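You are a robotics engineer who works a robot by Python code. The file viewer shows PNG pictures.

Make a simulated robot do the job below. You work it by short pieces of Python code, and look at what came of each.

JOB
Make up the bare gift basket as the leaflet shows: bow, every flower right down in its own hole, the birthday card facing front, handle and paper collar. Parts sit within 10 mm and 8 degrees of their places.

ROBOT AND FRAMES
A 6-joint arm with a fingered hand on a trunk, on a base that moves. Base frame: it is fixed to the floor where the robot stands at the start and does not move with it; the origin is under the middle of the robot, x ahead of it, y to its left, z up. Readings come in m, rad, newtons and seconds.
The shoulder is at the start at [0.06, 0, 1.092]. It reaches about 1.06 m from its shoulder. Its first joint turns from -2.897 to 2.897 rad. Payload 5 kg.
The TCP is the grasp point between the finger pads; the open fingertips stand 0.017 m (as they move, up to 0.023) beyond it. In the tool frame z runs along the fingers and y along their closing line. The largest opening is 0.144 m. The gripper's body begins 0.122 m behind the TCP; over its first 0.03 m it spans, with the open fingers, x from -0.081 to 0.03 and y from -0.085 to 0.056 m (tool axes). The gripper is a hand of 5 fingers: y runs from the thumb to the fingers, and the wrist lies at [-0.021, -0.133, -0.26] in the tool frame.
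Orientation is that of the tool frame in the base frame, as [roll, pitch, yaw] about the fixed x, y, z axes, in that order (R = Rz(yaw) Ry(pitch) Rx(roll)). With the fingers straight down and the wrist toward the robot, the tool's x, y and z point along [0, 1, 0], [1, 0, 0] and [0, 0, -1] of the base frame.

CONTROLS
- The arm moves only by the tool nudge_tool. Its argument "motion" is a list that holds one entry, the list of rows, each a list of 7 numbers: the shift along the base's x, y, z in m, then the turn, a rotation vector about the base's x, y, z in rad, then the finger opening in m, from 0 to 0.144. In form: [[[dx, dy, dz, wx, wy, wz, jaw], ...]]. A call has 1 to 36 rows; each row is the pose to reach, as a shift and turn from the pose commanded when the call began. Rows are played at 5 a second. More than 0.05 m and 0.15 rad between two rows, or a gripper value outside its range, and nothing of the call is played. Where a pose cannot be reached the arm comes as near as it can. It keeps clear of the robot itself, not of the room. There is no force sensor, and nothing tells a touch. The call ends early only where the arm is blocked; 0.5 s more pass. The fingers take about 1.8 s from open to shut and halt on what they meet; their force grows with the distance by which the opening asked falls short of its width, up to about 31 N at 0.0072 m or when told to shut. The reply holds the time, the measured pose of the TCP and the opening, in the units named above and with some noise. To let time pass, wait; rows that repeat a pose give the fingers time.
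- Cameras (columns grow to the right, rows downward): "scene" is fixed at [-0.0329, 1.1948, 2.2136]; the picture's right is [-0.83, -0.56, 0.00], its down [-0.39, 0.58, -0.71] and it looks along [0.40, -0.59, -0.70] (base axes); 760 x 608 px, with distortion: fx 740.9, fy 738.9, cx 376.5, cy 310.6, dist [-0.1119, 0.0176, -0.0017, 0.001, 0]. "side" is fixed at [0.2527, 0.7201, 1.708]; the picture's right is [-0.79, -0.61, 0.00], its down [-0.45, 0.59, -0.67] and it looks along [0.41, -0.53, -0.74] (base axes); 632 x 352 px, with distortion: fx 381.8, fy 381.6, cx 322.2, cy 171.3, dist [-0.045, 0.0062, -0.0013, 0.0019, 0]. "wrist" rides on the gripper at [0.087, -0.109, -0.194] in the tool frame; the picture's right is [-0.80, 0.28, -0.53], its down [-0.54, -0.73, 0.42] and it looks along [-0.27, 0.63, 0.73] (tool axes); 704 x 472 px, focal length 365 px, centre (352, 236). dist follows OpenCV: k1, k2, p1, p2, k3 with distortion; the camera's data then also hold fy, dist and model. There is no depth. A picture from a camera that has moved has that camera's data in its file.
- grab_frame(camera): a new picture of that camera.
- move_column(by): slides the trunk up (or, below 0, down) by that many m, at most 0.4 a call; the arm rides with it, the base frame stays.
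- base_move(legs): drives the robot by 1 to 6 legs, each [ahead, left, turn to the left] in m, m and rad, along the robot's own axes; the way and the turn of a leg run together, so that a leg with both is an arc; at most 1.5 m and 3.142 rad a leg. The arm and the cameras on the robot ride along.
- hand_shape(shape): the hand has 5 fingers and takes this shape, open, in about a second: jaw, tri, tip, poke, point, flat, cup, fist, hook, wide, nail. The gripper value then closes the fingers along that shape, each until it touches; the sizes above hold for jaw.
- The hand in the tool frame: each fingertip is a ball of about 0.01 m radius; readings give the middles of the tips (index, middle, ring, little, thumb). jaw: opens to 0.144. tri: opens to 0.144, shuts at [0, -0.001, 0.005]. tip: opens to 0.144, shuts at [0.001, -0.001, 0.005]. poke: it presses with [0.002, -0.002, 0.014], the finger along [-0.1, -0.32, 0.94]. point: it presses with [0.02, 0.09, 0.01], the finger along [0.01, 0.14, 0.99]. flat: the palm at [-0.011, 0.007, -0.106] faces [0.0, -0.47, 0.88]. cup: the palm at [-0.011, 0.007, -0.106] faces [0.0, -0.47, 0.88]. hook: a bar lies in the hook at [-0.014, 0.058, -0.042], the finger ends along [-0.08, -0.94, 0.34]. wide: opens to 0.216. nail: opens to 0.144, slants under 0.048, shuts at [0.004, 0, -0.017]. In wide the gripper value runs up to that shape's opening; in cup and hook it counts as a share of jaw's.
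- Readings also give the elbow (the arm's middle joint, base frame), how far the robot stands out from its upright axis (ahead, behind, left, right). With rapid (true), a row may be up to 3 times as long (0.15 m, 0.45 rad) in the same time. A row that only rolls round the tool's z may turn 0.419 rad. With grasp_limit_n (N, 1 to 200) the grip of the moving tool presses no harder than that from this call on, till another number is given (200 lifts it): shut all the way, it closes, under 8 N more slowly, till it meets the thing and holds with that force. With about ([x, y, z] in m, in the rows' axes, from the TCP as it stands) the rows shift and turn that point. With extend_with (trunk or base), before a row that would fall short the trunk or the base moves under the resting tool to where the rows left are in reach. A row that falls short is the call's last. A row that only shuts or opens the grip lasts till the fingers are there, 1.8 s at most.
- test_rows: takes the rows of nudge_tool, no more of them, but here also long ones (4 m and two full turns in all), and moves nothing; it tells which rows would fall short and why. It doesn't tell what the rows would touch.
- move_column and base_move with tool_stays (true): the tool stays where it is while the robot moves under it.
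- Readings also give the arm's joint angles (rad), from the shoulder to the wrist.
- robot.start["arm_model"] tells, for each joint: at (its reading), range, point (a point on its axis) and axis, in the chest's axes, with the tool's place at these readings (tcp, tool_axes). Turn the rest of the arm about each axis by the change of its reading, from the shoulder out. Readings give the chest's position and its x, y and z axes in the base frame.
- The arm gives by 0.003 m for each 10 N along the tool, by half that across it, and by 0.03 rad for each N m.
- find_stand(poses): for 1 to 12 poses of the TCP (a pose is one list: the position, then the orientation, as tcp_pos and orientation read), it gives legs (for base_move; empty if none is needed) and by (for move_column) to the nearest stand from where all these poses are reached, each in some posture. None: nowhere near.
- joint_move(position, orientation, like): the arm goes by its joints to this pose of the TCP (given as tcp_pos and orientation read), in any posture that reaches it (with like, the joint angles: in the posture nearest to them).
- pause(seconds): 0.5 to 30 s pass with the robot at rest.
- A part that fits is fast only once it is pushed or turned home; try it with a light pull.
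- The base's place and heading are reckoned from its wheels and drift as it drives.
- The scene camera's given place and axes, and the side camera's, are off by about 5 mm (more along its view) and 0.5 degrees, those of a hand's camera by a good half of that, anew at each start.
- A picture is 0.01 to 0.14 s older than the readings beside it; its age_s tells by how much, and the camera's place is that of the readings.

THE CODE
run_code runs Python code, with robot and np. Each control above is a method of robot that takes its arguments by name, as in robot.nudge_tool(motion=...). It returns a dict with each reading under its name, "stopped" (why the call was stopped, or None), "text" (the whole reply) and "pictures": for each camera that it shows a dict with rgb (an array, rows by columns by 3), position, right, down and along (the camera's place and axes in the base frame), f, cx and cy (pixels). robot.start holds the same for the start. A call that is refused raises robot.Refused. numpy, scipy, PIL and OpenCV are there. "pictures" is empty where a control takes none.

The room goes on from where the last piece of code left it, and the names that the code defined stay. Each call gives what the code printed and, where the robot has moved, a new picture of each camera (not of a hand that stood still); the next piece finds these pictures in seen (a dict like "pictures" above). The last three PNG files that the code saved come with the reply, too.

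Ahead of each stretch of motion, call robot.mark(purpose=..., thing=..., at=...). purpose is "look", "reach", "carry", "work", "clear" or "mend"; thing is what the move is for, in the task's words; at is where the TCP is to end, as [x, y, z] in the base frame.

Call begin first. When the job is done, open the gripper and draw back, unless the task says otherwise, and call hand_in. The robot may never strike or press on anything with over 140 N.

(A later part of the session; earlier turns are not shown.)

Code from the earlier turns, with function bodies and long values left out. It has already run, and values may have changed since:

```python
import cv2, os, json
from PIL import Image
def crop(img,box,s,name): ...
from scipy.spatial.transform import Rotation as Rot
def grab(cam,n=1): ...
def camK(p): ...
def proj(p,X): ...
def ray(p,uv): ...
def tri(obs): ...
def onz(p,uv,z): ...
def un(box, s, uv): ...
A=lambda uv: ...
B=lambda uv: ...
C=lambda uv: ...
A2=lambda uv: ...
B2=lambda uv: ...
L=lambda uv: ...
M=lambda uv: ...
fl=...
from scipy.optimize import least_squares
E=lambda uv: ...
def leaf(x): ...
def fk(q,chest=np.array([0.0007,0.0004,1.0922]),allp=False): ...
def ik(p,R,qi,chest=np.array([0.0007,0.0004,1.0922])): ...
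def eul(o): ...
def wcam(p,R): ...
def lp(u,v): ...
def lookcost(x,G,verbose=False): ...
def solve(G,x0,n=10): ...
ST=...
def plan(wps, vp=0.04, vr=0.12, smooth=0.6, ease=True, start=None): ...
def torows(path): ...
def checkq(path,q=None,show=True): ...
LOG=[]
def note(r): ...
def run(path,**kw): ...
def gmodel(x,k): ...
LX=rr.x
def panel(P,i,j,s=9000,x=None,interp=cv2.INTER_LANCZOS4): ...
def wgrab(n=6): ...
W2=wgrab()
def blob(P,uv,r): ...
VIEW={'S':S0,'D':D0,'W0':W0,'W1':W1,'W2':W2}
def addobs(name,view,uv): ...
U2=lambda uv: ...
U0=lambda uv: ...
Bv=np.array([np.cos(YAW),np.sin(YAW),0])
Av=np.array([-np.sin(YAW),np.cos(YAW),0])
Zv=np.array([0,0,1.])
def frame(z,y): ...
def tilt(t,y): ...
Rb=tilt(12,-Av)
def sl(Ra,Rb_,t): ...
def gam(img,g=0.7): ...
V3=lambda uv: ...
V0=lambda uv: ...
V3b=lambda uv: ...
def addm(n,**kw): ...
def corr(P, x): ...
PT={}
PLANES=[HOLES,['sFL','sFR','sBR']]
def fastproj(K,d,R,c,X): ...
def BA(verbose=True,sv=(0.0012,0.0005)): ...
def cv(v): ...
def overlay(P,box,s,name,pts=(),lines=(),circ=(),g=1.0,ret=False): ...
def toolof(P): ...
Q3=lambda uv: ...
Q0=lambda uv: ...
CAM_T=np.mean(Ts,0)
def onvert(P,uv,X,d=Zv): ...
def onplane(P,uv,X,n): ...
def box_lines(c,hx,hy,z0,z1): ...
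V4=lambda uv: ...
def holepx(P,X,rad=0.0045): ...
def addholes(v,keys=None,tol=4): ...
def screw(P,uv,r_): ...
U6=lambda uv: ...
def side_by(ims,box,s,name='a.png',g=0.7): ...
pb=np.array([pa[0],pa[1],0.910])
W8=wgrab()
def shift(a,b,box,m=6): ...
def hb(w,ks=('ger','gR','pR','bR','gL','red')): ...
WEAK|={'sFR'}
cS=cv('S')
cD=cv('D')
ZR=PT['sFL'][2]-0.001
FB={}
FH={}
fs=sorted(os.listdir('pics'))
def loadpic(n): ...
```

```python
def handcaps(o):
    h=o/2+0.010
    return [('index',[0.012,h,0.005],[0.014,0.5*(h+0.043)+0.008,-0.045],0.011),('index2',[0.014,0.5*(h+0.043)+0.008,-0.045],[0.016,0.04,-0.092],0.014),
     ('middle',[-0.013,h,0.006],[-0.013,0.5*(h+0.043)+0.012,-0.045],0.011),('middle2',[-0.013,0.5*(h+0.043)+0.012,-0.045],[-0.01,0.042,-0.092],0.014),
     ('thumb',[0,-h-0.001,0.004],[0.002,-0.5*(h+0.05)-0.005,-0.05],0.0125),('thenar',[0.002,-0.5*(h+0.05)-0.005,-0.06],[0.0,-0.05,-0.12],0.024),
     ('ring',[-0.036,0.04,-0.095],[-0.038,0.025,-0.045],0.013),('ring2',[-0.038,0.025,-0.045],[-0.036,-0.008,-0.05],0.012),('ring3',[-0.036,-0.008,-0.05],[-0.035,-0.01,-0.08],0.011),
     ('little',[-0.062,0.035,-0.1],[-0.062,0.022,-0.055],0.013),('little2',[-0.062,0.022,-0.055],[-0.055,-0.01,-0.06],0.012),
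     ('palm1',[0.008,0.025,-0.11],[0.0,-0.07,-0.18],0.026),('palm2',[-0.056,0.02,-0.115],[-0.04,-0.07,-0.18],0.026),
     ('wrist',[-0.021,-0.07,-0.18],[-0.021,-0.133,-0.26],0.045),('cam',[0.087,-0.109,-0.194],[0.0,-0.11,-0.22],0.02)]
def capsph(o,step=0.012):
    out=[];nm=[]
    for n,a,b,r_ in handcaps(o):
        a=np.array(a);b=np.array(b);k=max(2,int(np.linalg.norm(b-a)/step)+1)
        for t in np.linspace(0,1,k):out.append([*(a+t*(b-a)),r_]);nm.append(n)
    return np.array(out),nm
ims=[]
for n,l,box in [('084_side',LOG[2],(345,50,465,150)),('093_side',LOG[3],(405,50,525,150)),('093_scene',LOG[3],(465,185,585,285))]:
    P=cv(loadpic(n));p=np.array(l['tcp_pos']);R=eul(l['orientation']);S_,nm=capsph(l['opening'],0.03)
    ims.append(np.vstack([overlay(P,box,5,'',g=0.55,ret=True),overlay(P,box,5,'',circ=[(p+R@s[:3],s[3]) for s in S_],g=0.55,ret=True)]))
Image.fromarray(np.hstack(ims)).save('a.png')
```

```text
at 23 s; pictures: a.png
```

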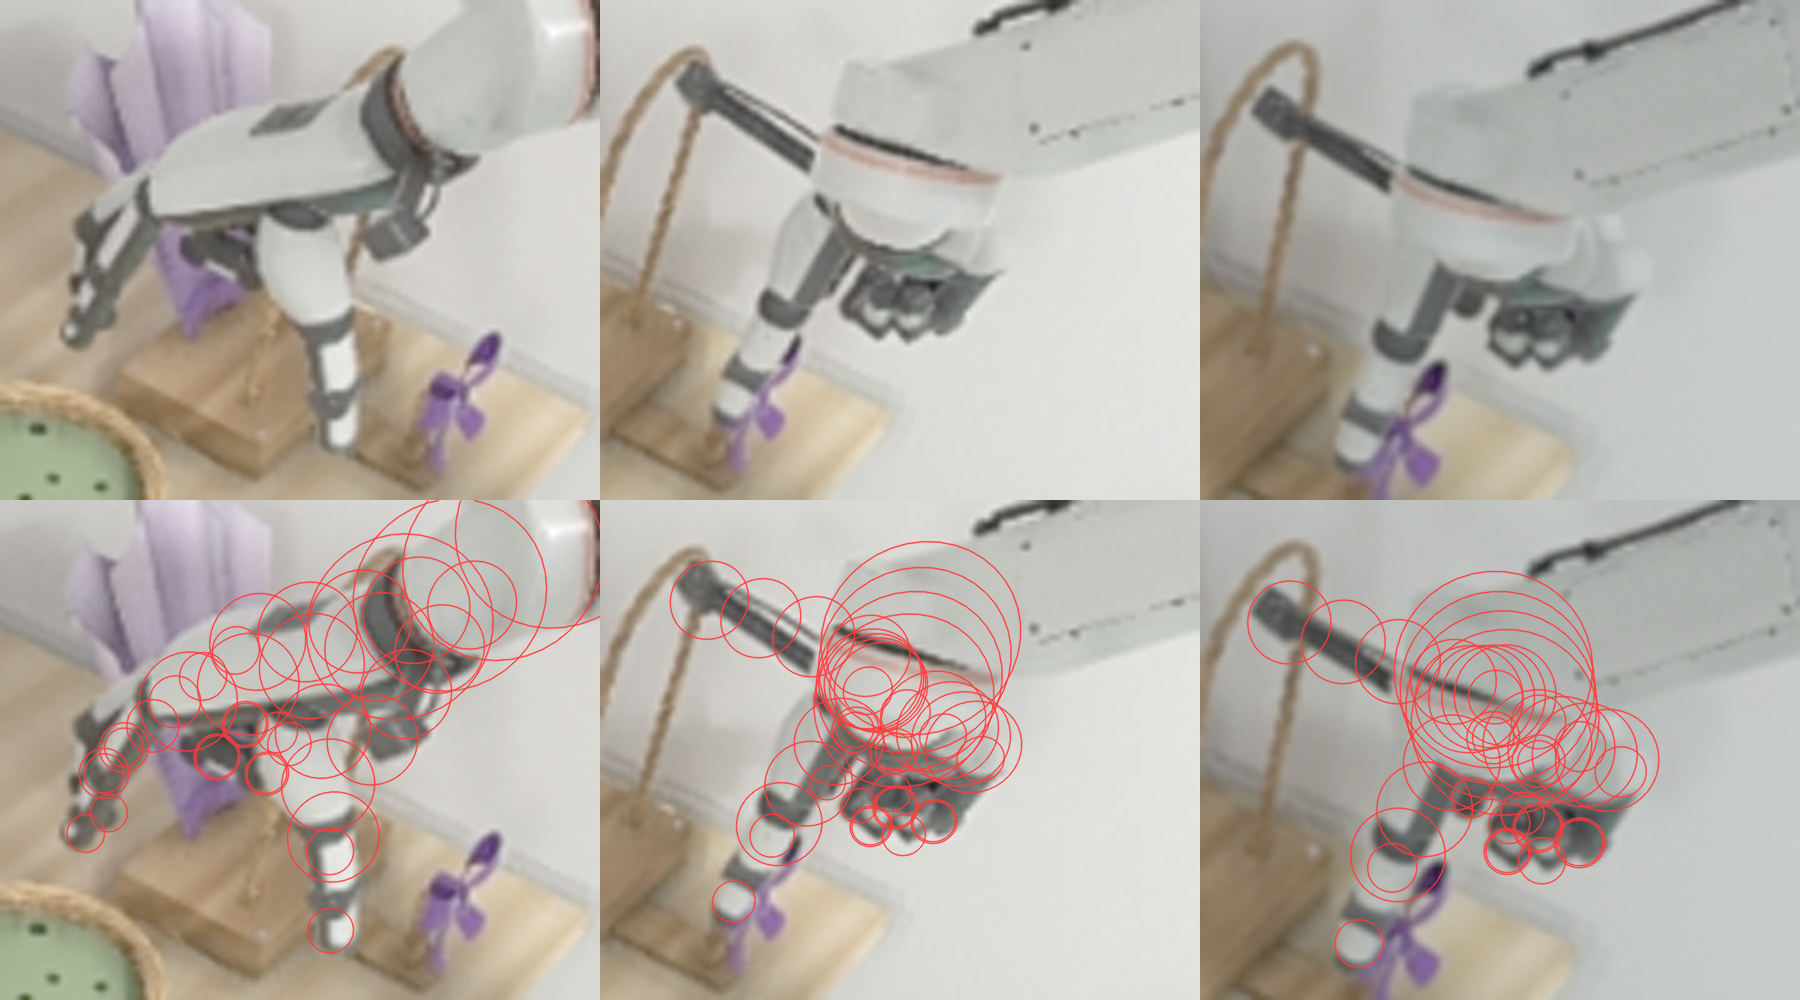

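```python
FB['p2']=np.array([0.7165,0.2005,ZR]);FB['card']=np.array([0.7215,0.2855,ZR])
KIND={'ger':(0.168,0.039),'p':(0.148,0.026),'g':(0.131,0.029),'b':(0.120,0.027),'red':(0.123,0.025)}
def kind(k): return KIND.get(k) or KIND[k[0]]
FOC=PT['ger']-[0,0,0.059]
def hdir(h): d=PT[h]-FOC;return d/np.linalg.norm(d)
def seg(a,b,r_,step=0.01):
    a=np.array(a,float);b=np.array(b,float);k=max(2,int(np.linalg.norm(b-a)/step)+1);return [[*(a+t*(b-a)),r_] for t in np.linspace(0,1,k)]
def flower_sph(k,base,d):
    L_,r_=kind(k);c=base+d*L_;out=seg(base,c,0.003)
    if k=='ger':
        u=np.cross(d,[1,0,0]);u/=np.linalg.norm(u);v=np.cross(d,u)
        out+=[[*(c+0.031*(u*np.cos(t)+v*np.sin(t))),0.009] for t in np.linspace(0,2*np.pi,20,endpoint=False)]+[[*(c-0.01*d),0.022]]
    else: out+=[[*c,r_]]
    return out
def card_sph(base,d,w):
    c=base+d*0.208;out=seg(base,c,0.003)
    for s in(-0.013,0,0.013):out+=seg(c+s*d-0.03*w,c+s*d+0.03*w,0.006)
    return out
HC=np.array([0.6485,-0.2605,0.0])
def handle_sph(c,z0):
    c=np.array([c[0],c[1],z0]);out=seg(c+0.055*Av,c+0.055*Av+0.2*Zv,0.006)+seg(c-0.055*Av,c-0.055*Av+0.2*Zv,0.006)
    return out+[[*(c+Zv*(0.2+0.055*np.sin(t))+Av*0.055*np.cos(t)),0.006] for t in np.linspace(0,np.pi,18)]
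def collar_sph(c,z0):
    c=np.array([c[0],c[1],z0]);out=[]
    for a in np.linspace(-1,1,9):out+=seg(c+Av*0.047*a-Bv*0.015*a*a+Zv*0.015,c+Av*0.1*a+Bv*(0.1-0.055*a*a)+Zv*0.25,0.014,0.015)
    return out
BC=PT['ger']+Bv*0.002
WORLD={k:flower_sph(k,FB[k],Zv) for k in FB if k!='card'}
WORLD['card']=card_sph(FB['card'],Zv,Av)
WORLD['rim']=[[*(BC+0.081*(Av*np.cos(t)+Bv*np.sin(t))+Zv*0.017),0.008] for t in np.linspace(0,2*np.pi,50)]
WORLD['bow']=seg(np.array([0.592,0.007,0.907])-0.035*Av,np.array([0.592,0.007,0.907])+0.035*Av,0.017)
WORLD['handle']=handle_sph(HC,ZR);WORLD['collar']=collar_sph([0.722,-0.2645],ZR)
WORLD['leaf']=[[*gmodel(LX,np.array([[u,v]]))[0],0.012] for u in np.linspace(-0.1,4.1,22) for v in np.linspace(-0.5,3.1,16)]+seg([0.85,0.085,0.95],[0.875,0.55,0.95],0.01)
def clear(p,R,o,W=None,skip=(),extra=None,detail=False):
    W=WORLD if W is None else W;S_,nm=capsph(o)
    if extra is not None:S_=np.vstack([S_,extra]);nm=nm+['held']*len(extra)
    X=p+S_[:,:3]@R.T;best=(9,'','')
    for k,v in W.items():
        if k in skip or len(v)==0:continue
        v=np.array(v);D=np.linalg.norm(X[:,None]-v[None,:,:3],axis=2)-S_[:,3:4]-v[None,:,3];i=np.unravel_index(np.argmin(D),D.shape)
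        if D[i]<best[0]:best=(round(float(D[i]),3),nm[i[0]],k)
    return best
def visible(c,X,W,skip=()):
    v=X-c;L_=np.linalg.norm(v);v=v/L_;best=(9,'')
    for k,s in W.items():
        if k in skip:continue
        s=np.array(s);t=np.clip((s[:,:3]-c)@v,0,L_-0.004);d=(np.linalg.norm(c+t[:,None]*v-s[:,:3],axis=1)-s[:,3]).min()
        if d<best[0]:best=(round(float(d),3),k)
    return best
def Rpick(psi): return frame(-Zv,[np.cos(np.radians(psi)),np.sin(np.radians(psi)),0])
def Rtilt(d):
    a=np.cross(Zv,d);n=np.linalg.norm(a);return np.eye(3) if n<1e-9 else Rot.from_rotvec(a/n*np.arctan2(n,d[2])).as_matrix()
def ikb(p,R,chest=None,seeds=None):
    best=None
    for s in seeds or [[-0.3,0.4,0,1.6,0.,1.0,0.],[-0.3,0.4,0,1.6,-1.,1.2,1.8],[-0.3,0.4,0,1.6,1.,1.2,-1.8]]:
        q,e=ik(p,R,s,ST['chest'] if chest is None else chest)
        sc=e*100+(q[5]<0)*1
        if best is None or sc<best[0]:best=(sc,q,e)
    return best[1],best[2]
SEQ=[('ger','ger'),('p2','pR'),('p1','pL'),('g2','gR'),('g1','gL'),('b2','bR'),('b1','bL'),('red','red')]
Wt=dict(WORLD)
for k,h in SEQ:
    L_,r_=kind(k);d=hdir(h);del Wt[k];print(k,h)
    for psi in range(-120,121,30):
        Rp=Rpick(psi);Rq=Rtilt(d)@Rp;pp=FB[k]+Zv*L_;pq=PT[h]+d*L_
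        q1,e1=ikb(pp,Rp);q2,e2=ikb(pq,Rq)
        print('  ',psi,'pick',clear(pp,Rp,2*r_+0.02,Wt),'e%.3f'%e1,np.round(q1[3:],1),'| place',clear(pq,Rq,2*r_+0.012,Wt),'e%.3f'%e2,np.round(q2[3:],1),'vis',visible(pq+d*0.035+Rq@CAM_T,PT[h],Wt))
    Wt['in_'+h]=flower_sph(k,PT[h],d)
```

```text
-2.1  2.9  1.2] vis (0.024, 'in_ger')
   -90 pick (0.001, 'middle', 'g1') e0.132 [ 0.2 -1.3  2.3  1.4] | place (-0.002, 'index', 'in_ger') e0.000 [ 1.1 -1.7  2.2  1.4] vis (0.025, 'in_ger')
   -60 pick (0.003, 'middle', 'g1') e0.084 [ 0.2 -1.3  2.   1.1] | place (-0.004, 'middle', 'in_ger') e0.000 [ 1.5 -1.5  1.7  1.3] vis (0.021, 'rim')
   -30 pick (0.018, 'thumb', 'b1') e0.035 [ 0.2 -1.2  1.7  0.8] | place (0.013, 'middle', 'in_ger') e0.000 [ 1.7 -1.4  1.2  1.1] vis (0.021, 'rim')
   0 pick (0.01, 'thumb', 'b1') e0.000 [ 0.4 -0.9  1.3  0.5] | place (0.023, 'ring', 'in_ger') e0.000 [ 1.8 -1.1  0.8  0.6] vis (0.025, 'in_ger')
   30 pick (0.022, 'thumb', 'b1') e0.000 [ 0.7 -0.4  0.9 -0. ] | place (0.028, 'ring2', 'in_ger') e0.000 [ 1.7 -0.4  0.7 -0.5] vis (0.024, 'in_ger')
   60 pick (0.008, 'thumb', 'g1') e0.000 [ 0.4 -0.   1.2 -0.9] | place (0.007, 'thumb', 'in_ger') e0.000 [ 1.5 -0.1  1.  -1.4] vis (0.023, 'in_ger')
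   90 pick (-0.001, 'thumb', 'g1') e0.036 [ 0.2  0.1  1.5 -1.5] | place (-0.005, 'thumb', 'in_ger') e0.000 [ 1.2 -0.2  1.6 -2. ] vis (0.022, 'in_ger')
   120 pick (0.012, 'thumb', 'g1') e0.086 [ 0.2  0.1  1.7 -2.1] | place (0.002, 'thumb', 'in_ger') e0.000 [ 0.7 -0.6  2.2 -2.7] vis (-0.003, 'in_ger')
g2 gR
   -120 pick (0.002, 'index', 'red') e0.000 [ 0.6 -1.6  2.9  1.3] | place (0.012, 'thumb', 'in_ger') e0.000 [ 1.8 -0.8  1.3  2.1] vis (-0.001, 'in_ger')
   -90 pick (-0.003, 'thumb', 'b2') e0.000 [ 1.  -1.2  2.1  1.6] | place (0.016, 'index', 'in_pR') e0.000 [ 2.1 -1.   1.   2.1] vis (0.013, 'in_ger')
   -60 pick (0.004, 'middle', 'red') e0.000 [ 1.4 -1.1  1.6  1.5] | place (-0.002, 'index', 'in_pR') e0.000 [ 2.3 -1.3  0.6  2.1] vis (0.024, 'in_pR')
   -30 pick (0.019, 'index2', 'card') e0.000 [ 1.7 -1.1  1.1  1.3] | place (-0.003, 'middle', 'in_pR') e0.000 [ 2.4 -2.5  0.2  2.9] vis (0.024, 'in_pR')
   0 pick (0.016, 'middle2', 'card') e0.000 [ 1.8 -0.8  0.6  0.9] | place (-0.002, 'index', 'in_ger') e0.000 [ 2.4  2.1  0.5 -2.4] vis (0.023, 'rim')
   30 pick (0.01, 'little', 'card') e0.000 [ 1.8  0.1  0.4 -0.4] | place (-0.004, 'middle', 'in_ger') e0.000 [ 2.2  1.4  0.9 -2.5] vis (0.018, 'rim')
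   60 pick (0.0, 'index', 'b2') e0.000 [ 1.7  0.5  0.8 -1.4] | place (0.003, 'middle', 'in_ger') e0.000 [ 2.   1.   1.2 -2.7] vis (0.016, 'rim')
   90 pick (-0.002, 'thumb', 'red') e0.000 [ 1.4  0.4  1.2 -2. ] | place (0.01, 'ring', 'in_ger') e0.000 [ 1.8  0.5  1.5 -3. ] vis (0.018, 'rim')
   120 pick (0.003, 'middle', 'b2') e0.000 [ 1.1  0.1  1.8 -2.5] | place (0.005, 'thumb', 'in_pR') e0.000 [1.6 0.2 1.7 3. ] vis (0.023, 'in_pR')
g1 gL
   -120 pick (0.036, 'middle', 'b2') e0.123 [ 0.2 -1.3  2.6  1.6] | place (-0.013, 'index', 'in_gR') e0.000 [ 1.6 -1.2  1.7  2.3] vis (0.004, 'in_pL')
   -90 pick (0.05, 'middle', 'b2') e0.086 [ 0.2 -1.4  2.4  1.3] | place (-0.013, 'middle', 'in_gR') e0.000 [ 1.9 -1.4  1.5  2.2] vis (0.011, 'in_pL')
   -60 pick (0.037, 'thumb', 'b1') e0.037 [ 0.2 -1.3  2.1  1. ] | place (-0.008, 'middle', 'in_gR') e0.000 [ 2.1 -1.6  1.2  2.1] vis (0.022, 'in_pL')
   -30 pick (0.038, 'thumb', 'b1') e0.000 [ 0.6 -1.1  1.6  0.9] | place (-0.001, 'middle', 'in_ger') e0.000 [ 2.3 -1.9  0.9  2. ] vis (0.019, 'rim')
   0 pick (0.052, 'thumb', 'b2') e0.000 [ 1.  -0.8  1.   0.7] | place (-0.001, 'middle', 'in_ger') e0.000 [ 2.4 -2.3  0.4  2. ] vis (0.016, 'rim')
   30 pick (0.036, 'thumb', 'b2') e0.000 [ 1.1 -0.2  0.7 -0.1] | place (-0.0, 'middle', 'in_pL') e0.000 [ 2.3  1.9  0.2 -2.6] vis (0.017, 'rim')
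   60 pick (0.04, 'thumb', 'b2') e0.000 [ 1.   0.2  0.9 -1. ] | place (-0.006, 'thumb', 'in_gR') e0.000 [ 2.1  0.8  0.6 -2.2] vis (0.021, 'rim')
   90 pick (0.046, 'index', 'b1') e0.004 [ 0.2  0.1  1.6 -1.7] | place (-0.015, 'thumb', 'in_gR') e0.000 [ 1.9  0.4  1.  -2.4] vis (0.012, 'in_gR')
   120 pick (0.036, 'index', 'b1') e0.054 [ 0.2  0.   1.9 -2.2] | place (0.002, 'thumb', 'in_gR') e0.000 [ 1.7 -0.   1.4 -2.7] vis (-0.006, 'in_gR')
b2 bR
   -120 pick (0.067, 'palm1', 'card') e0.034 [ 0.4 -1.6  2.9  1.4] | place (-0.01, 'thumb', 'in_gR') e0.000 [ 1.9 -0.3  1.1  1.6] vis (0.006, 'in_pR')
   -90 pick (0.053, 'index2', 'card') e0.000 [ 0.5 -1.5  2.5  1.2] | place (-0.016, 'thumb', 'in_gR') e0.000 [ 2.1 -0.2  0.6  1.4] vis (0.007, 'in_gR')
   -60 pick (0.038, 'index2', 'card') e0.000 [ 1.1 -1.2  1.8  1.4] | place (0.002, 'thumb', 'in_gR') e0.000 [ 2.3  1.   0.1 -0.1] vis (-0.007, 'in_gR')
   -30 pick (0.035, 'middle2', 'card') e0.000 [ 1.4 -1.1  1.2  1.3] | place (0.012, 'index', 'in_pR') e0.000 [ 2.4  1.9  0.6 -1.8] vis (0.007, 'in_gR')
   0 pick (0.032, 'little', 'card') e0.000 [ 1.6 -0.9  0.7  1. ] | place (-0.001, 'index', 'in_pR') e0.000 [ 2.3  1.6  1.1 -2.3] vis (0.004, 'rim')
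   30 pick (0.016, 'little', 'card') e0.000 [ 1.7 -0.2  0.4 -0. ] | place (-0.002, 'middle', 'in_pR') e0.000 [ 2.1  1.2  1.4 -2.7] vis (-0.003, 'rim')
   60 pick (0.027, 'palm2', 'card') e0.000 [ 1.6  0.5  0.7 -1.2] | place (-0.016, 'index', 'in_gR') e0.000 [ 1.8 -1.3 -1.7  1.1] vis (-0.004, 'rim')
   90 pick (0.038, 'palm2', 'card') e0.000 [ 1.3  0.4  1.2 -1.9] | place (-0.016, 'middle', 'in_gR') e0.000 [ 1.6 -1.4 -1.9  1. ] vis (-0.006, 'rim')
   120 pick (0.033, 'thenar', 'card') e0.000 [ 0.9  0.1  1.8 -2.4] | place (-0.009, 'middle', 'in_gR') e0.000 [1.4 0.1 2.1 2.5] vis (-0.006, 'rim')
b1 bL
   -120 pick (0.18, 'thenar', 'leaf') e0.121 [ 0.2 -1.3  2.7  1.7] | place (-0.012, 'index', 'in_gL') e0.000 [ 1.4 -1.6  2.2  2.3] vis (0.007, 'rim')
   -90 pick (0.17, 'index2', 'card') e0.089 [ 0.2 -1.4  2.5  1.4] | place (-0.013, 'index', 'in_gL') e0.000 [ 1.6 -1.7  2.   2.1] vis (0.001, 'rim')
   -60 pick (0.167, 'middle2', 'card') e0.043 [ 0.2 -1.4  2.2  1.1] | place (-0.015, 'middle', 'in_gL') e0.000 [ 1.9 -1.9  1.8  2. ] vis (-0.003, 'rim')
   -30 pick (0.157, 'index2', 'leaf') e0.000 [ 0.5 -1.2  1.7  1. ] | place (0.001, 'index', 'in_pL') e0.000 [ 2.1 -2.   1.4  1.8] vis (-0.008, 'rim')
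   0 pick (0.152, 'palm2', 'card') e0.000 [ 1.1 -0.9  1.1  0.9] | place (-0.001, 'middle', 'in_pL') e0.000 [ 2.3 -2.1  1.   1.5] vis (-0.005, 'rim')
   30 pick (0.156, 'middle2', 'leaf') e0.000 [ 1.2 -0.4  0.7  0.2] | place (0.016, 'middle', 'in_pL') e0.000 [ 2.2 -1.9  0.5  1.1] vis (-0.004, 'rim')
   60 pick (0.15, 'little', 'leaf') e0.000 [ 1.1  0.2  0.8 -0.8] | place (-0.003, 'thumb', 'in_gL') e0.000 [ 2.1 -0.6  0.3 -0.6] vis (0.001, 'rim')
   90 pick (0.132, 'wrist', 'card') e0.000 [ 0.7  0.2  1.3 -1.5] | place (-0.017, 'thumb', 'in_gL') e0.000 [ 1.9 -0.2  0.8 -1.6] vis (0.008, 'rim')
   120 pick (0.137, 'cam', 'card') e0.030 [ 0.2  0.1  1.8 -2.1] | place (-0.006, 'thumb', 'in_gL') e0.000 [ 1.6 -0.4  1.2 -2.2] vis (-0.004, 'in_gL')
red red
   -120 pick (0.018, 'index', 'in_bL') e0.000 [ 1.  -1.2  2.3  1.7] | place (-0.006, 'thumb', 'in_gL') e0.000 [ 2.2 -1.1  1.2  2.8] vis (-0.008, 'in_gL')
   -90 pick (0.016, 'middle', 'in_bL') e0.000 [ 1.3 -1.1  1.9  1.7] | place (0.0, 'index', 'in_gR') e0.000 [ 2.3 -1.6  1.1  2.8] vis (-0.002, 'in_gL')
   -60 pick (0.016, 'middle', 'in_bL') e0.000 [ 1.6 -1.1  1.4  1.5] | place (-0.016, 'index', 'in_gR') e0.000 [ 2.5 -2.1  1.1  2.8] vis (0.007, 'rim')
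   -30 pick (0.017, 'little', 'in_bL') e0.000 [ 1.9 -1.1  0.9  1.3] | place (-0.016, 'middle', 'in_gR') e0.032 [ 2.6 -2.5  1.   2.7] vis (-0.001, 'bow')
   0 pick (0.022, 'little', 'in_bL') e0.000 [ 2.  -0.8  0.5  0.8] | place (-0.013, 'index', 'in_gL') e0.046 [ 2.6  0.2 -0.8  0.2] vis (-0.011, 'bow')
   30 pick (0.032, 'little2', 'in_bL') e0.000 [ 2.   0.4  0.4 -0.8] | place (-0.013, 'index', 'in_gL') e0.016 [ 2.6 -0.6 -0.9  0.3] vis (-0.014, 'bow')
   60 pick (0.026, 'thumb', 'in_bL') e0.000 [ 1.8  0.6  0.8 -1.7] | place (-0.015, 'middle', 'in_gL') e0.000 [ 2.5 -1.1 -0.9  0.3] vis (-0.011, 'bow')
   90 pick (0.014, 'thumb', 'in_bL') e0.000 [ 1.5  0.4  1.3 -2.2] | place (0.004, 'middle', 'in_gL') e0.000 [ 2.3 -1.7 -1.   0.4] vis (-0.004, 'bow')
   120 pick (0.025, 'palm2', 'card') e0.000 [ 1.2  0.   1.8 -2.6] | place (-0.01, 'thumb', 'in_gR') e0.007 [2.1 0.5 1.1 3. ] vis (0.005, 'rim')
at 23 s; pictures: none, as the robot has not moved
```

```python
Wt=dict(WORLD)
for k,h in SEQ[:2]:
    L_,r_=kind(k);d=hdir(h);del Wt[k];print(k,h)
    for psi in range(-60,76,15):
        Rp=Rpick(psi);Rq=Rtilt(d)@Rp;pp=FB[k]+Zv*L_;pq=PT[h]+d*L_
        q1,e1=ikb(pp,Rp);q2,e2=ikb(pq,Rq);q3,e3=ikb(pp+Zv*0.08,Rp)
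        print(psi,clear(pp,Rp,2*r_+0.02,Wt),'%.2f'%max(e1,e3),np.round(q1[3:],1),'|',clear(pq,Rq,2*r_+0.012,Wt),'%.2f'%e2,np.round(q2[3:],1),visible(pq+d*0.035+Rq@CAM_T,PT[h],Wt))
    Wt['in_'+h]=flower_sph(k,PT[h],d)
```

```text
ger ger
-60 (0.001, 'ring', 'card') 0.02 [ 0.2 -1.4  2.2  0.9] | (0.095, 'middle2', 'collar') 0.00 [ 1.6 -1.1  1.3  1.2] (0.063, 'rim')
-45 (-0.008, 'ring', 'card') 0.00 [ 0.8 -1.2  1.7  1.1] | (0.095, 'middle2', 'collar') 0.00 [ 1.7 -1.   1.   1. ] (0.062, 'rim')
-30 (-0.01, 'little', 'card') 0.00 [ 1.  -1.   1.4  1. ] | (0.102, 'middle2', 'collar') 0.00 [ 1.7 -0.8  0.8  0.8] (0.062, 'rim')
-15 (-0.01, 'little2', 'card') 0.00 [ 1.2 -0.9  1.1  0.9] | (0.098, 'little', 'collar') 0.00 [ 1.8 -0.5  0.7  0.3] (0.061, 'rim')
0 (-0.008, 'little2', 'card') 0.00 [ 1.3 -0.7  0.9  0.6] | (0.093, 'little', 'collar') 0.00 [ 1.8 -0.1  0.6 -0.2] (0.061, 'rim')
15 (-0.007, 'little2', 'card') 0.00 [ 1.3 -0.5  0.7  0.3] | (0.094, 'little', 'collar') 0.00 [ 1.7  0.2  0.7 -0.8] (0.061, 'rim')
30 (0.006, 'little2', 'card') 0.00 [ 1.3 -0.1  0.7 -0.3] | (0.102, 'little', 'collar') 0.00 [ 1.6  0.4  0.9 -1.3] (0.061, 'rim')
45 (0.014, 'thenar', 'card') 0.00 [ 1.3  0.2  0.8 -0.8] | (0.106, 'little2', 'collar') 0.00 [ 1.5  0.4  1.1 -1.6] (0.061, 'rim')
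60 (-0.001, 'thenar', 'card') 0.00 [ 1.2  0.3  1.  -1.2] | (0.112, 'little2', 'collar') 0.00 [ 1.4  0.3  1.4 -1.9] (0.061, 'rim')
75 (-0.014, 'thenar', 'card') 0.00 [ 1.   0.3  1.2 -1.5] | (0.109, 'thenar', 'collar') 0.00 [ 1.2  0.2  1.6 -2.2] (0.061, 'rim')
p2 pR
-60 (-0.001, 'thenar', 'card') 0.00 [ 1.3 -1.1  1.5  1.3] | (0.01, 'thumb', 'in_ger') 0.00 [ 1.7 -0.4  0.9  0.8] (-0.005, 'in_ger')
-45 (0.013, 'thenar', 'card') 0.00 [ 1.4 -1.1  1.2  1.2] | (0.017, 'little', 'handle') 0.00 [ 1.8 -0.1  0.7  0.5] (-0.002, 'in_ger')
-30 (0.018, 'thumb', 'red') 0.00 [ 1.5 -1.   1.   1.1] | (0.019, 'palm2', 'handle') 0.00 [ 1.8  0.2  0.6 -0.1] (0.011, 'in_ger')
-15 (0.012, 'thumb', 'red') 0.00 [ 1.6 -0.8  0.8  0.9] | (0.025, 'palm2', 'handle') 0.00 [ 1.9  0.6  0.6 -0.7] (0.023, 'in_ger')
0 (0.01, 'thumb', 'red') 0.00 [ 1.7 -0.6  0.6  0.5] | (0.03, 'little', 'collar') 0.00 [ 1.8  0.8  0.8 -1.2] (0.023, 'in_ger')
15 (0.015, 'thumb', 'red') 0.00 [ 1.7 -0.1  0.5 -0.1] | (0.018, 'little', 'collar') 0.00 [ 1.8  0.8  1.  -1.6] (0.024, 'in_ger')
30 (0.014, 'index2', 'card') 0.00 [ 1.6  0.3  0.6 -0.8] | (0.008, 'index', 'in_ger') 0.00 [ 1.7  0.8  1.2 -1.8] (0.024, 'in_ger')
45 (0.002, 'index2', 'card') 0.00 [ 1.6  0.4  0.8 -1.2] | (0.0, 'index', 'in_ger') 0.00 [ 1.5  0.7  1.4 -2.1] (0.024, 'in_ger')
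60 (-0.009, 'index2', 'card') 0.00 [ 1.4  0.4  1.  -1.6] | (-0.005, 'index', 'in_ger') 0.00 [ 1.4  0.5  1.7 -2.4] (0.024, 'in_ger')
75 (-0.016, 'index2', 'card') 0.00 [ 1.3  0.3  1.3 -1.9] | (-0.004, 'index', 'in_ger') 0.00 [ 1.2  0.4  1.9 -2.6] (0.024, 'rim')
at 23 s; pictures: none, as the robot has not moved
```

```python
def pathclear(path,W=None,skip=(),extra=None):
    out=[clear(p,R,o,W,skip,extra) for p,R,o in path];i=int(np.argmin([a[0] for a in out]));print('min clearance',out[i],'row',i,'of',len(path));return out
robot.mark(purpose='clear',thing='bow',at=[0.59,0.01,0.97])
pe=pb+[0,0,-0.0005]
rel=[(pe,Rb,0.06),(pe,Rb,0.105)]
pm_=np.array([0.645,0.13,1.085]);Rm_=Rpick(-5)
path=plan([(pe+[-0.004,0,0.06],Rb,0.11,0.025),([0.60,0.04,1.05],Rpick(-60),0.11),(pm_,Rm_,0.11)],start=(pe,Rb,0.105),vr=0.13)
checkq(rel+path);pathclear(path[3:])
r=run(rel+path[:3]) if False else None
r=run(rel)
robot.mark(purpose='reach',thing='gerbera',at=[0.725,0.371,0.997])
r=run(path)
W11=wgrab();VIEW['W11']=W11
crop(W11['rgb'],(0,0,400,472),3,'a.png')
```

```text
n 18 maxerr 0.0000 maxstep 0.16 min|q5| 0.76 end [-0.26  0.07  0.    1.83 -0.54  0.76  0.36]
min clearance (0.046, 'middle', 'bow') row 0 of 13
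t 25.3 stop None tcp [0.5929 0.0077 0.9099] err mm [-0.3  0.   0.4] rot deg [ 0.09 -0.04 -0.04] open 0.1046 q [-0.3   0.35  0.    1.97 -1.14  1.24  2.14]
t 29.5 stop None tcp [0.6452 0.131  1.0865] err mm [0.2 1.  1.5] rot deg [ 0.06 -0.03 -0.09] open 0.1085 q [-0.26  0.07  0.    1.83 -0.54  0.76  0.36]
at 30 s; pictures: scene, wrist, side, a.png
```

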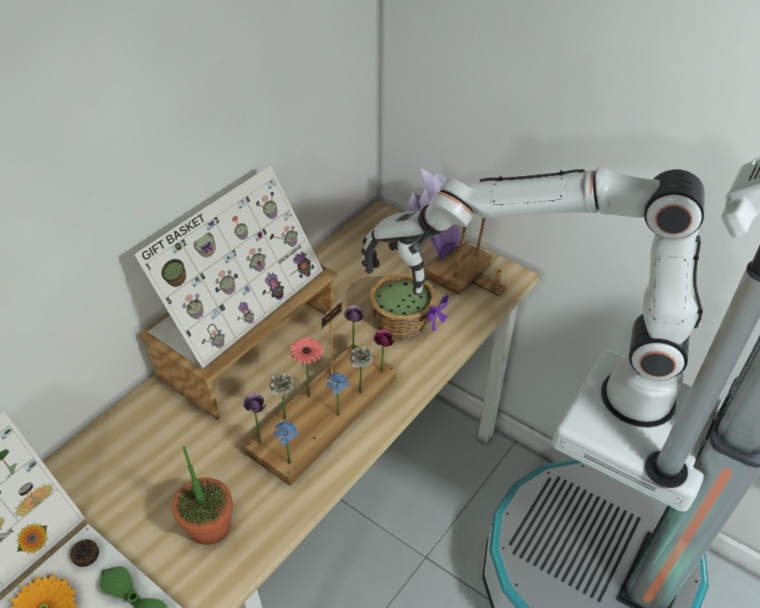

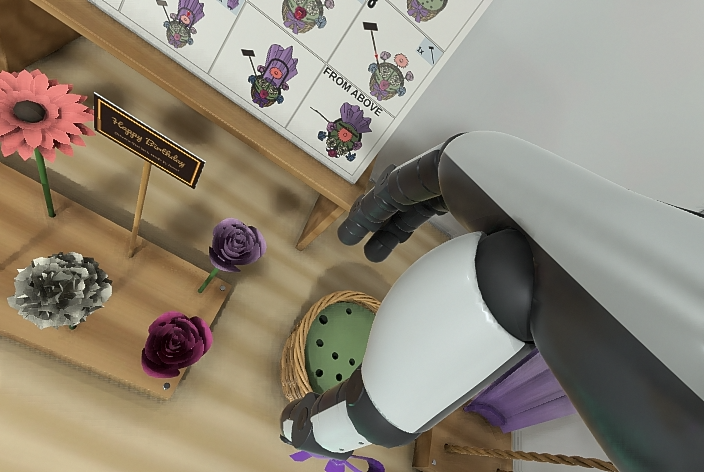

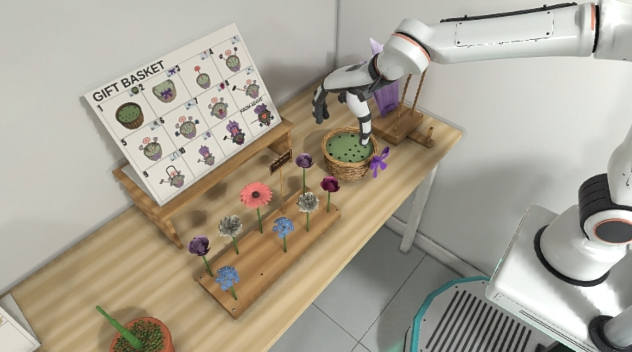

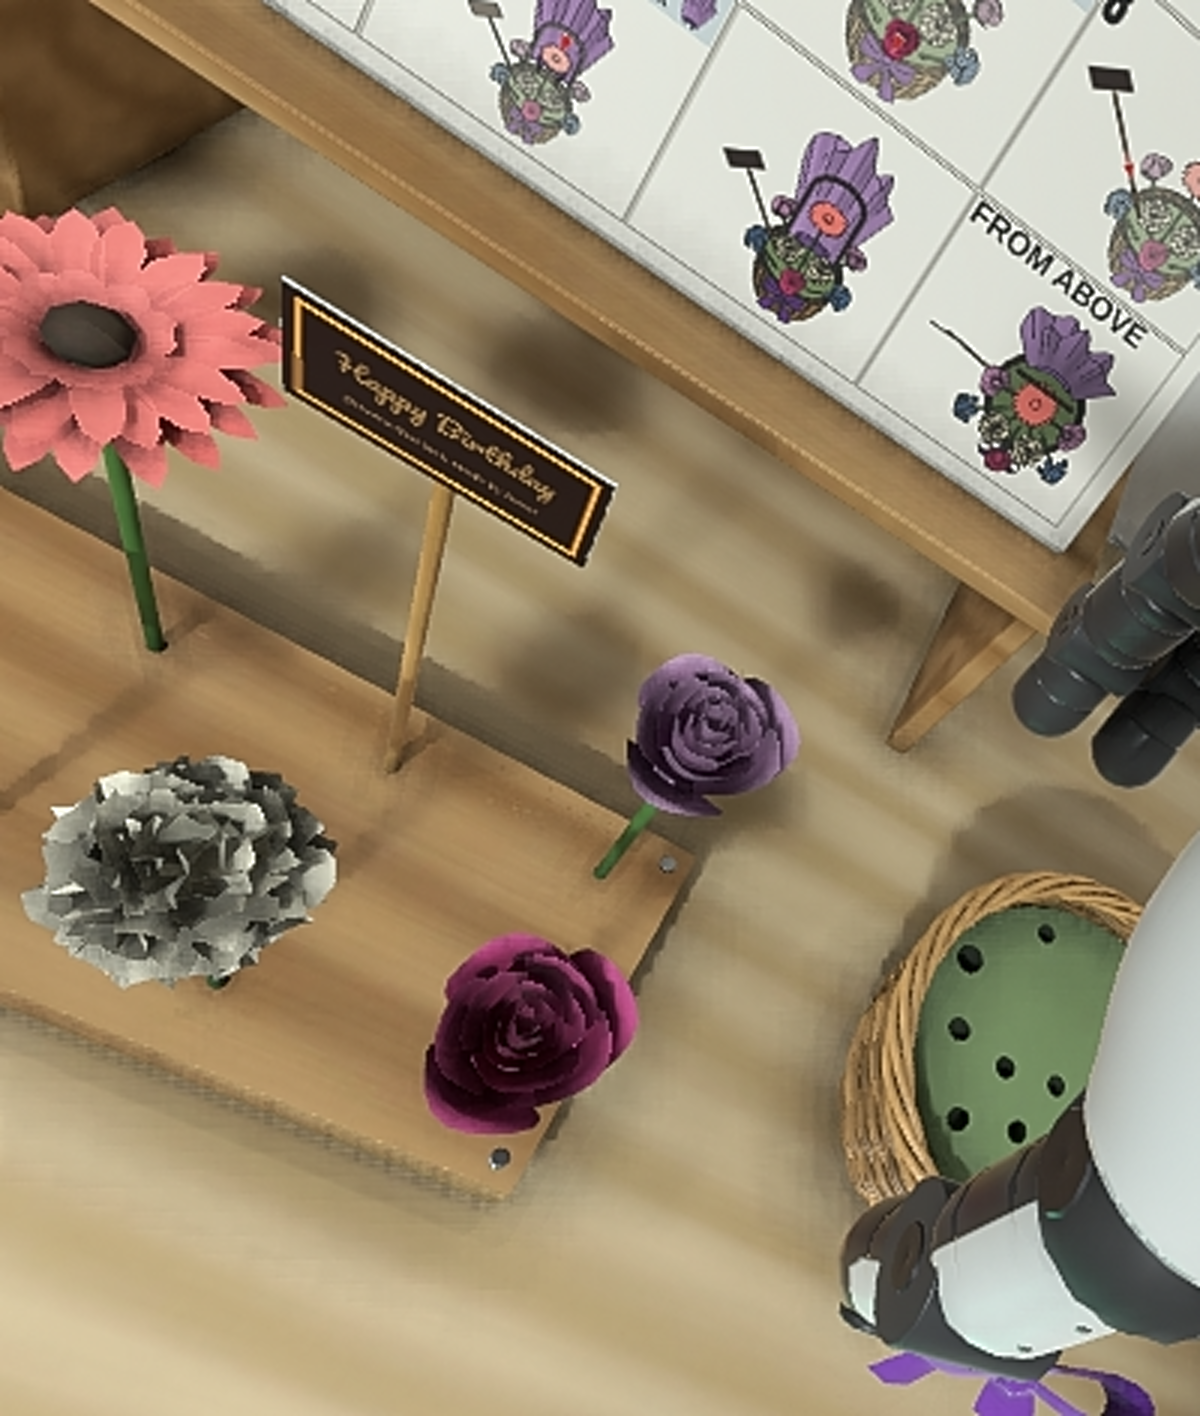

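```python
T3=lambda uv:un((0,0),3,uv)
addholes('W11',['hL','cL','card','pL','ger','bL','gL'])
addm('rsBR',W11=T3((667,864)),W2=un((0,0),6,(640,792)))
addm('rsFR',W11=T3((499,1158)),S=A2((833,419)),D=B2((972,448)));PLANES[1].append('rsFR')
addm('lfBR',W11=T3((1062,549)))
addm('gerC',W11=T3((89,334)),S=A2((407,327)),D=B2((483,356)))
addm('gerB',W11=T3((157,648)),S=A2((420,560)),D=B2((520,588)));WEAK|={'gerB','gerC'}
addm('g33',W11=T3((857,385)),W1=un((0,0),3,(371,1026)));addm('g32',W11=T3((983,189)),W1=un((0,0),3,(595,843)));addm('g23',W11=T3((625,219)),W1=un((0,0),3,(156,772)));addm('g43',W11=T3((1056,526)),W1=un((0,0),3,(577,1273)));WEAK|={'g33','g32','g23','g43'}
BA(sv=(0.002,0.0008));cS=cv('S');cD=cv('D');c11=cv('W11');ZR=PT['sFL'][2]-0.001
print(PT['ger'],PT['gerC'],PT['gerB'],PT['rsBR'],PT['rsFR'])
for n,w,s,d in [('cardTL',(283,277),(481,172),(567,182)),('cardTR',(616,485),(584,82),(699,80)),('cardBL',(283,388),(481,221),(575,240)),('cardBR',(583,565),(584,130),(703,142)),('p2',(712,735),(645,143),(775,155)),('red',(530,1033),(792,263),(930,295)),('g2',(180,870),(683,357),(797,402))]:
    print(n,*tri([(c11,T3(w)),(cS,A2(s)),(cD,B2(d))]))
for n,w in [('ger',(157,648)),('card',(393,768)),('p2',(600,875)),('g2',(217,983))]:print(n,onz(c11,T3(w),ZR))
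```

```text
hL [-0.5  1.3]; cL [-0.6  0.9]; card [-0.3  1.5]; pL [-0.2  1.4]; ger [-0.1  1.2]; bL [-0.3  1.7]; gL [0.1 1.5]; 
S [ 2.7  6.2  6.1 -0.7 -3.2 -9.1]
D [1.5 0.1 3.  1.1 1.  1.5]
W [ 3.5 -1.9 -0.4  2.4  1.3  1.8]
sd W [1.9 1.7 1.7 1.4 1.3 2.4] sd pt0 [0.9 0.7 3.2]
S 21 rms 0.29 shelf [-0.1 -1.1] []
D 21 rms 0.18 shelf [-0.5 -0.4] []
W0 28 rms 0.27 shelf [ 0.  -1.2] [ 0.1 -0.5  0.3  0.4  0.1 -0. ]
W1 5 rms 0.26 g32 [0.2 0.6] [ 0.4  0.3 -0.5 -0.   0.1 -0.1]
W2 21 rms 0.24 shelf [-0.4  1.2] [-0.3 -0.  -0.2 -0.3  0.  -0.3]
W3 7 rms 0.12 sFR [ 0.  -0.3] [ 0.1  0.1  0.2 -0.   0.  -0. ]
W4 2 rms 0.08 sFR [0.1 0.1] [ 1.   0.   0.3  0.   0.6 -0.1]
W6 17 rms 0.29 sFR [-0.7  1.4] [ 1.3 -0.  -0.5  0.3 -0.4  0.4]
W8 14 rms 0.10 hL [ 0.4 -0. ] [-1.   0.7  0.7 -0.1 -0.1 -0.5]
W11 16 rms 0.27 lfBR [0.4 1. ] [-0.7 -1.  -0.4 -0.1 -0.3  0.9]
[0.6974 0.0011 0.8755] [0.7206 0.3698 1.0013] [0.7276 0.3698 0.8291] [0.7322 0.1785 0.8329] [0.6109 0.1852 0.8329]
cardTL [0.7111 0.322  1.0667] [array([-1.3,  1.8]), array([-0.2, -0.7]), array([-0.1,  0.2])]
cardTR [0.708  0.2491 1.0658] [array([-1. ,  1.5]), array([-0.1, -0.8]), array([-0.3,  0.4])]
cardBL [0.7125 0.3214 1.0322] [array([0.2, 0. ]), array([ 0.2, -0.1]), array([-0.2,  0.1])]
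cardBR [0.7088 0.2488 1.0317] [array([-0.3,  0.6]), array([0.2, 0.1]), array([-0.3, -0.2])]
p2 [0.7129 0.1985 0.9795] [array([-0.1, -0. ]), array([-0.2,  0.2]), array([ 0.2, -0.2])]
red [0.6239 0.2035 0.9534] [array([ 0.1, -1.2]), array([0.3, 0.2]), array([ 0.1, -0.1])]
g2 [0.6259 0.2905 0.966 ] [array([ 0.2, -0.9]), array([0. , 0.3]), array([ 0.2, -0.1])]
ger [0.7265 0.3689 0.8319]
card [0.722  0.2841 0.8319]
p2 [0.717  0.1998 0.8319]
g2 [0.6319 0.2895 0.8319]
at 30 s; pictures: none, as the robot has not moved
```

```python
def card_sph2(base,c,w):
    d=(c-base)/np.linalg.norm(c-base);out=seg(base,c,0.003)
    for s in(-0.013,0,0.013):out+=seg(c+s*d-0.033*w,c+s*d+0.033*w,0.005,0.006)
    return out
WORLD['card']=card_sph2(np.array([0.722,0.2841,ZR]),np.array([0.710,0.2853,1.049]),Av)
Rg=Rpick(40);pg=np.array([0.7206,0.3698,1.045])
path=plan([([0.665,0.27,1.125],Rpick(18),0.108),([0.712,0.368,1.11],Rpick(38),0.106),(pg,Rg,0.104,0.025)])
checkq(path);pathclear(path)
print(clear(pg-[0,0,0.055],Rg,0.104,skip=('ger',)))
r=run(path)
W12=wgrab();VIEW['W12']=W12
crop(W12['rgb'],(0,100,420,472),3,'a.png')
```

```text
n 11 maxerr 0.0000 maxstep 0.15 min|q5| 0.76 end [-0.44  0.56  0.    1.26  0.03  0.82 -0.61]
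min clearance (0.024, 'thumb', 'card') row 9 of 11
(0.011, 'thenar', 'card')
t 32.2 stop None tcp [0.7193 0.3683 1.0441] err mm [-1.3 -1.5 -0.9] rot deg [ 0.07  0.18 -0.22] open 0.1041 q [-0.44  0.56  0.    1.26  0.03  0.82 -0.61]
at 32 s; pictures: scene, wrist, side, a.png
```

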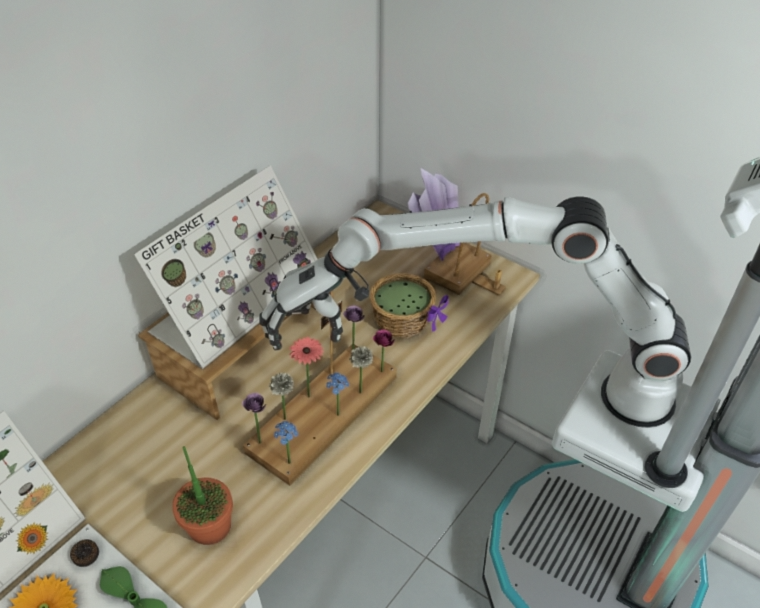

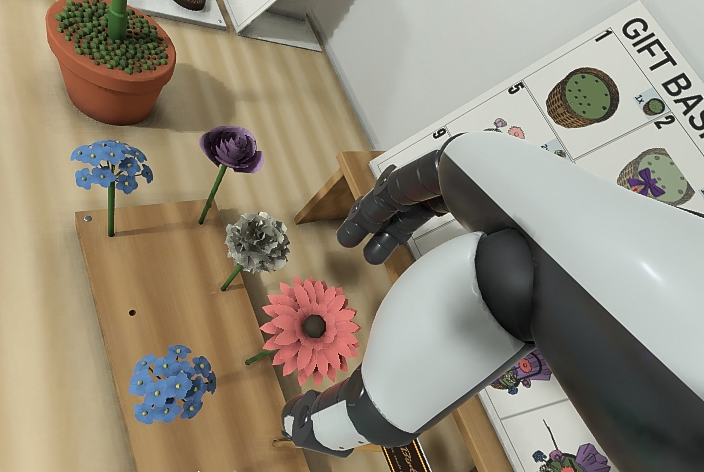

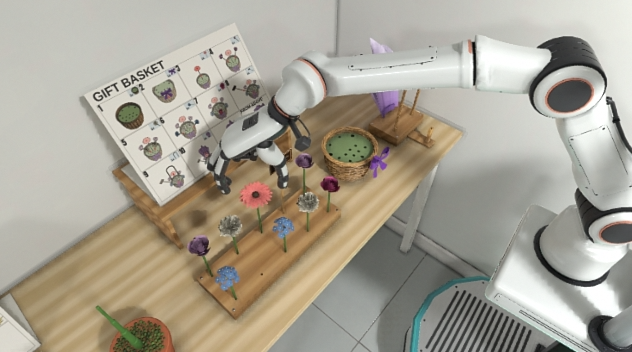

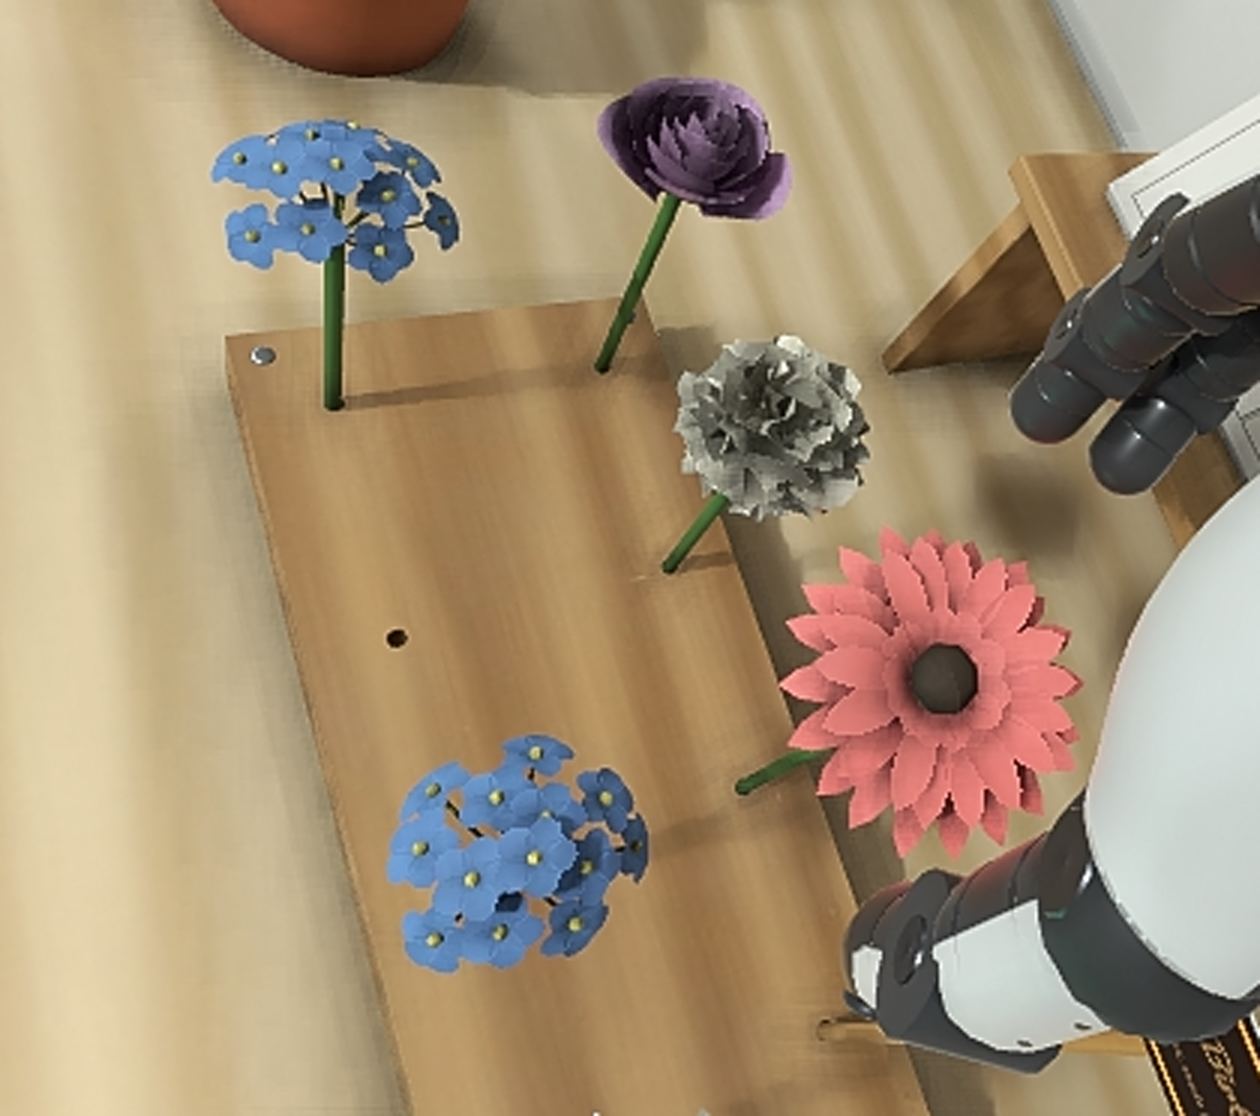

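```python
T12=lambda uv:un((0,100),3,uv)
addm('gerC',W12=T12((944,679)));addm('gerB',W12=T12((742,788)))
addm('empty',W12=T12((397,638)),S=A2((446,765)),D=B2((521,835)));addm('rsFL',W12=T12((263,355)),S=A2((316,938)),D=B2((352,1050)));PLANES[1].append('rsFL')
addm('cardB',W12=T12((826,1029)),W11=T3((393,768)));WEAK.add('cardB')
BA(sv=(0.002,0.0008));cS=cv('S');cD=cv('D');c11=cv('W11');c12=cv('W12');ZR=PT['sFL'][2]-0.001
print(PT['ger'],PT['gerC'],PT['gerB'],PT['empty'])
tips12=[(780,686),(785,625),(800,590),(840,548),(885,526),(1083,683),(1078,735),(1042,810),(1003,842),(953,857),(902,857),(850,825),(817,792),(788,742)]
tips11=[(285,405),(257,440),(218,468),(165,488),(75,482),(25,463),(110,208),(75,208),(262,290)]
ax=PT['gerC']-PT['gerB'];ax/=np.linalg.norm(ax)
def ring(x):
    c=PT['gerC']+x[:3];out=[np.linalg.norm(onplane(c12,T12(u),c,ax)-c)-x[3] for u in tips12]+[np.linalg.norm(onplane(c11,T3(u),c,ax)-c)-x[3] for u in tips11];return np.array(out)*1000
rr=least_squares(ring,[0,0,0,0.04]);print(rr.x,np.round(rr.fun,1),ax)
for n,w,s,d in [('p1',(700,150),(145,590),(145,662)),('g1',(772,427),(283,492),(333,543)),('b1',(335,200),(305,735),(314,855)),('b2',(517,853),(565,488),(650,553))]:
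    print(n,*tri([(c12,T12(w)),(cS,A2(s)),(cD,B2(d))]))
for n,w in [('b1',(334,405)),('p1',(603,367)),('g1',(669,569))]:print(n,onz(c12,T12(w),ZR))
print(toolof(W12)[0],c12['position']-ST['R']@CAM_T)
```

```text
S [ 2.3  6.4  7.  -0.2 -2.8 -9.5]
D [ 0.7 -1.3  2.2 -0.4  1.5  3.6]
W [ 3.1 -1.7 -0.6  2.6  1.2  1.4]
sd W [1.8 1.6 1.6 1.4 1.3 2.4] sd pt0 [0.8 0.6 3.1]
S 23 rms 0.27 shelf [-0.  -1.2] []
D 23 rms 0.19 shelf [-0.6 -0.5] []
W0 28 rms 0.27 shelf [ 0.  -1.2] [ 0.2 -0.6  0.5  0.4  0.1 -0. ]
W1 5 rms 0.26 g32 [0.2 0.6] [ 0.3  0.2 -0.5 -0.   0.1 -0.1]
W2 21 rms 0.24 shelf [-0.5  1.2] [-0.2 -0.  -0.1 -0.4  0.  -0.2]
W3 7 rms 0.12 sFR [ 0.  -0.3] [ 0.2  0.1  0.2 -0.   0.  -0. ]
W4 2 rms 0.08 sFR [0.1 0.2] [ 1.   0.   0.3  0.   0.5 -0.1]
W6 17 rms 0.29 sFR [-0.7  1.4] [ 1.4 -0.  -0.4  0.3 -0.3  0.4]
W8 14 rms 0.10 hL [ 0.4 -0. ] [-0.9  0.7  0.7 -0.1 -0.1 -0.4]
W11 17 rms 0.28 lfBR [0.4 1. ] [-0.8 -1.2 -0.2 -0.2 -0.2  0.8]
W12 5 rms 0.15 gerC [0.3 0.2] [-0.3  0.2 -0.7  0.1 -0.1 -0.2]
[0.6973 0.0012 0.876 ] [0.7205 0.3701 1.0014] [0.7272 0.3698 0.8299] [0.6414 0.4597 0.8336]
[ 0.0012  0.0006 -0.0032  0.0405] [-0.3  0.3  0.4 -0.   0.   0.1 -0.7 -0.5 -0.1  0.1  1.1  0.   0.1  0.4 -0.6 -0.5  0.6  2.  -0.2 -2.8  1.1 -0.9  0.4] [-0.0392  0.0022  0.9992]
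p1 [0.7314 0.5381 0.9795] [array([ 1.3, -0.5]), array([ 0.1, -0.1]), array([0.3, 0.4])]
g1 [0.7246 0.4547 0.9663] [array([ 1.4, -0.6]), array([0.4, 0.1]), array([0. , 0.2])]
b1 [0.6409 0.5462 0.9544] [array([-1.1,  0.3]), array([-0.3,  0.1]), array([ 0. , -0.3])]
b2 [0.631  0.3764 0.955 ] [array([-1.3,  1. ]), array([-0.5,  0.2]), array([ 0.2, -0.3])]
b1 [0.646  0.5443 0.8324]
p1 [0.7362 0.5398 0.8324]
g1 [0.731  0.4542 0.8324]
[0.719  0.3692 1.0442] [0.7219 0.3676 1.0447]
at 32 s; pictures: none, as the robot has not moved
```

```python
pg=np.array([0.7217,0.3707,0.995])
robot.mark(purpose='reach',thing='gerbera',at=list(pg))
path=plan([(pg,Rg,0.10,0.02)],smooth=0.5)+[(pg,Rg,0.055)]
r=run(path,grasp_limit_n=8)
W13=wgrab();print(r['fingertips'])
p,R=toolof(W13);ft=np.array(r['fingertips'])
overlay(cv(W13),(220,200,440,440),5,'a.png',pts=[PT['gerC'],PT['gerB']],circ=[(p+R@ft[i],0.0095) for i in (0,1,4)],g=0.8)
```

```text
t 35.6 stop None tcp [0.7196 0.3706 0.9946] err mm [-2.1 -0.1 -0.4] rot deg [ 0.07  0.18 -0.22] open 0.0522 q [-0.44  0.6   0.    1.33  0.09  0.7  -0.61]
[[0.012, 0.0363, 0.0063], [-0.0129, 0.0345, 0.0066], [-0.0347, -0.0092, -0.0855], [-0.0517, -0.0094, -0.093], [0.001, -0.038, 0.0044]]
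at 36 s; pictures: scene, wrist, side, a.png
```

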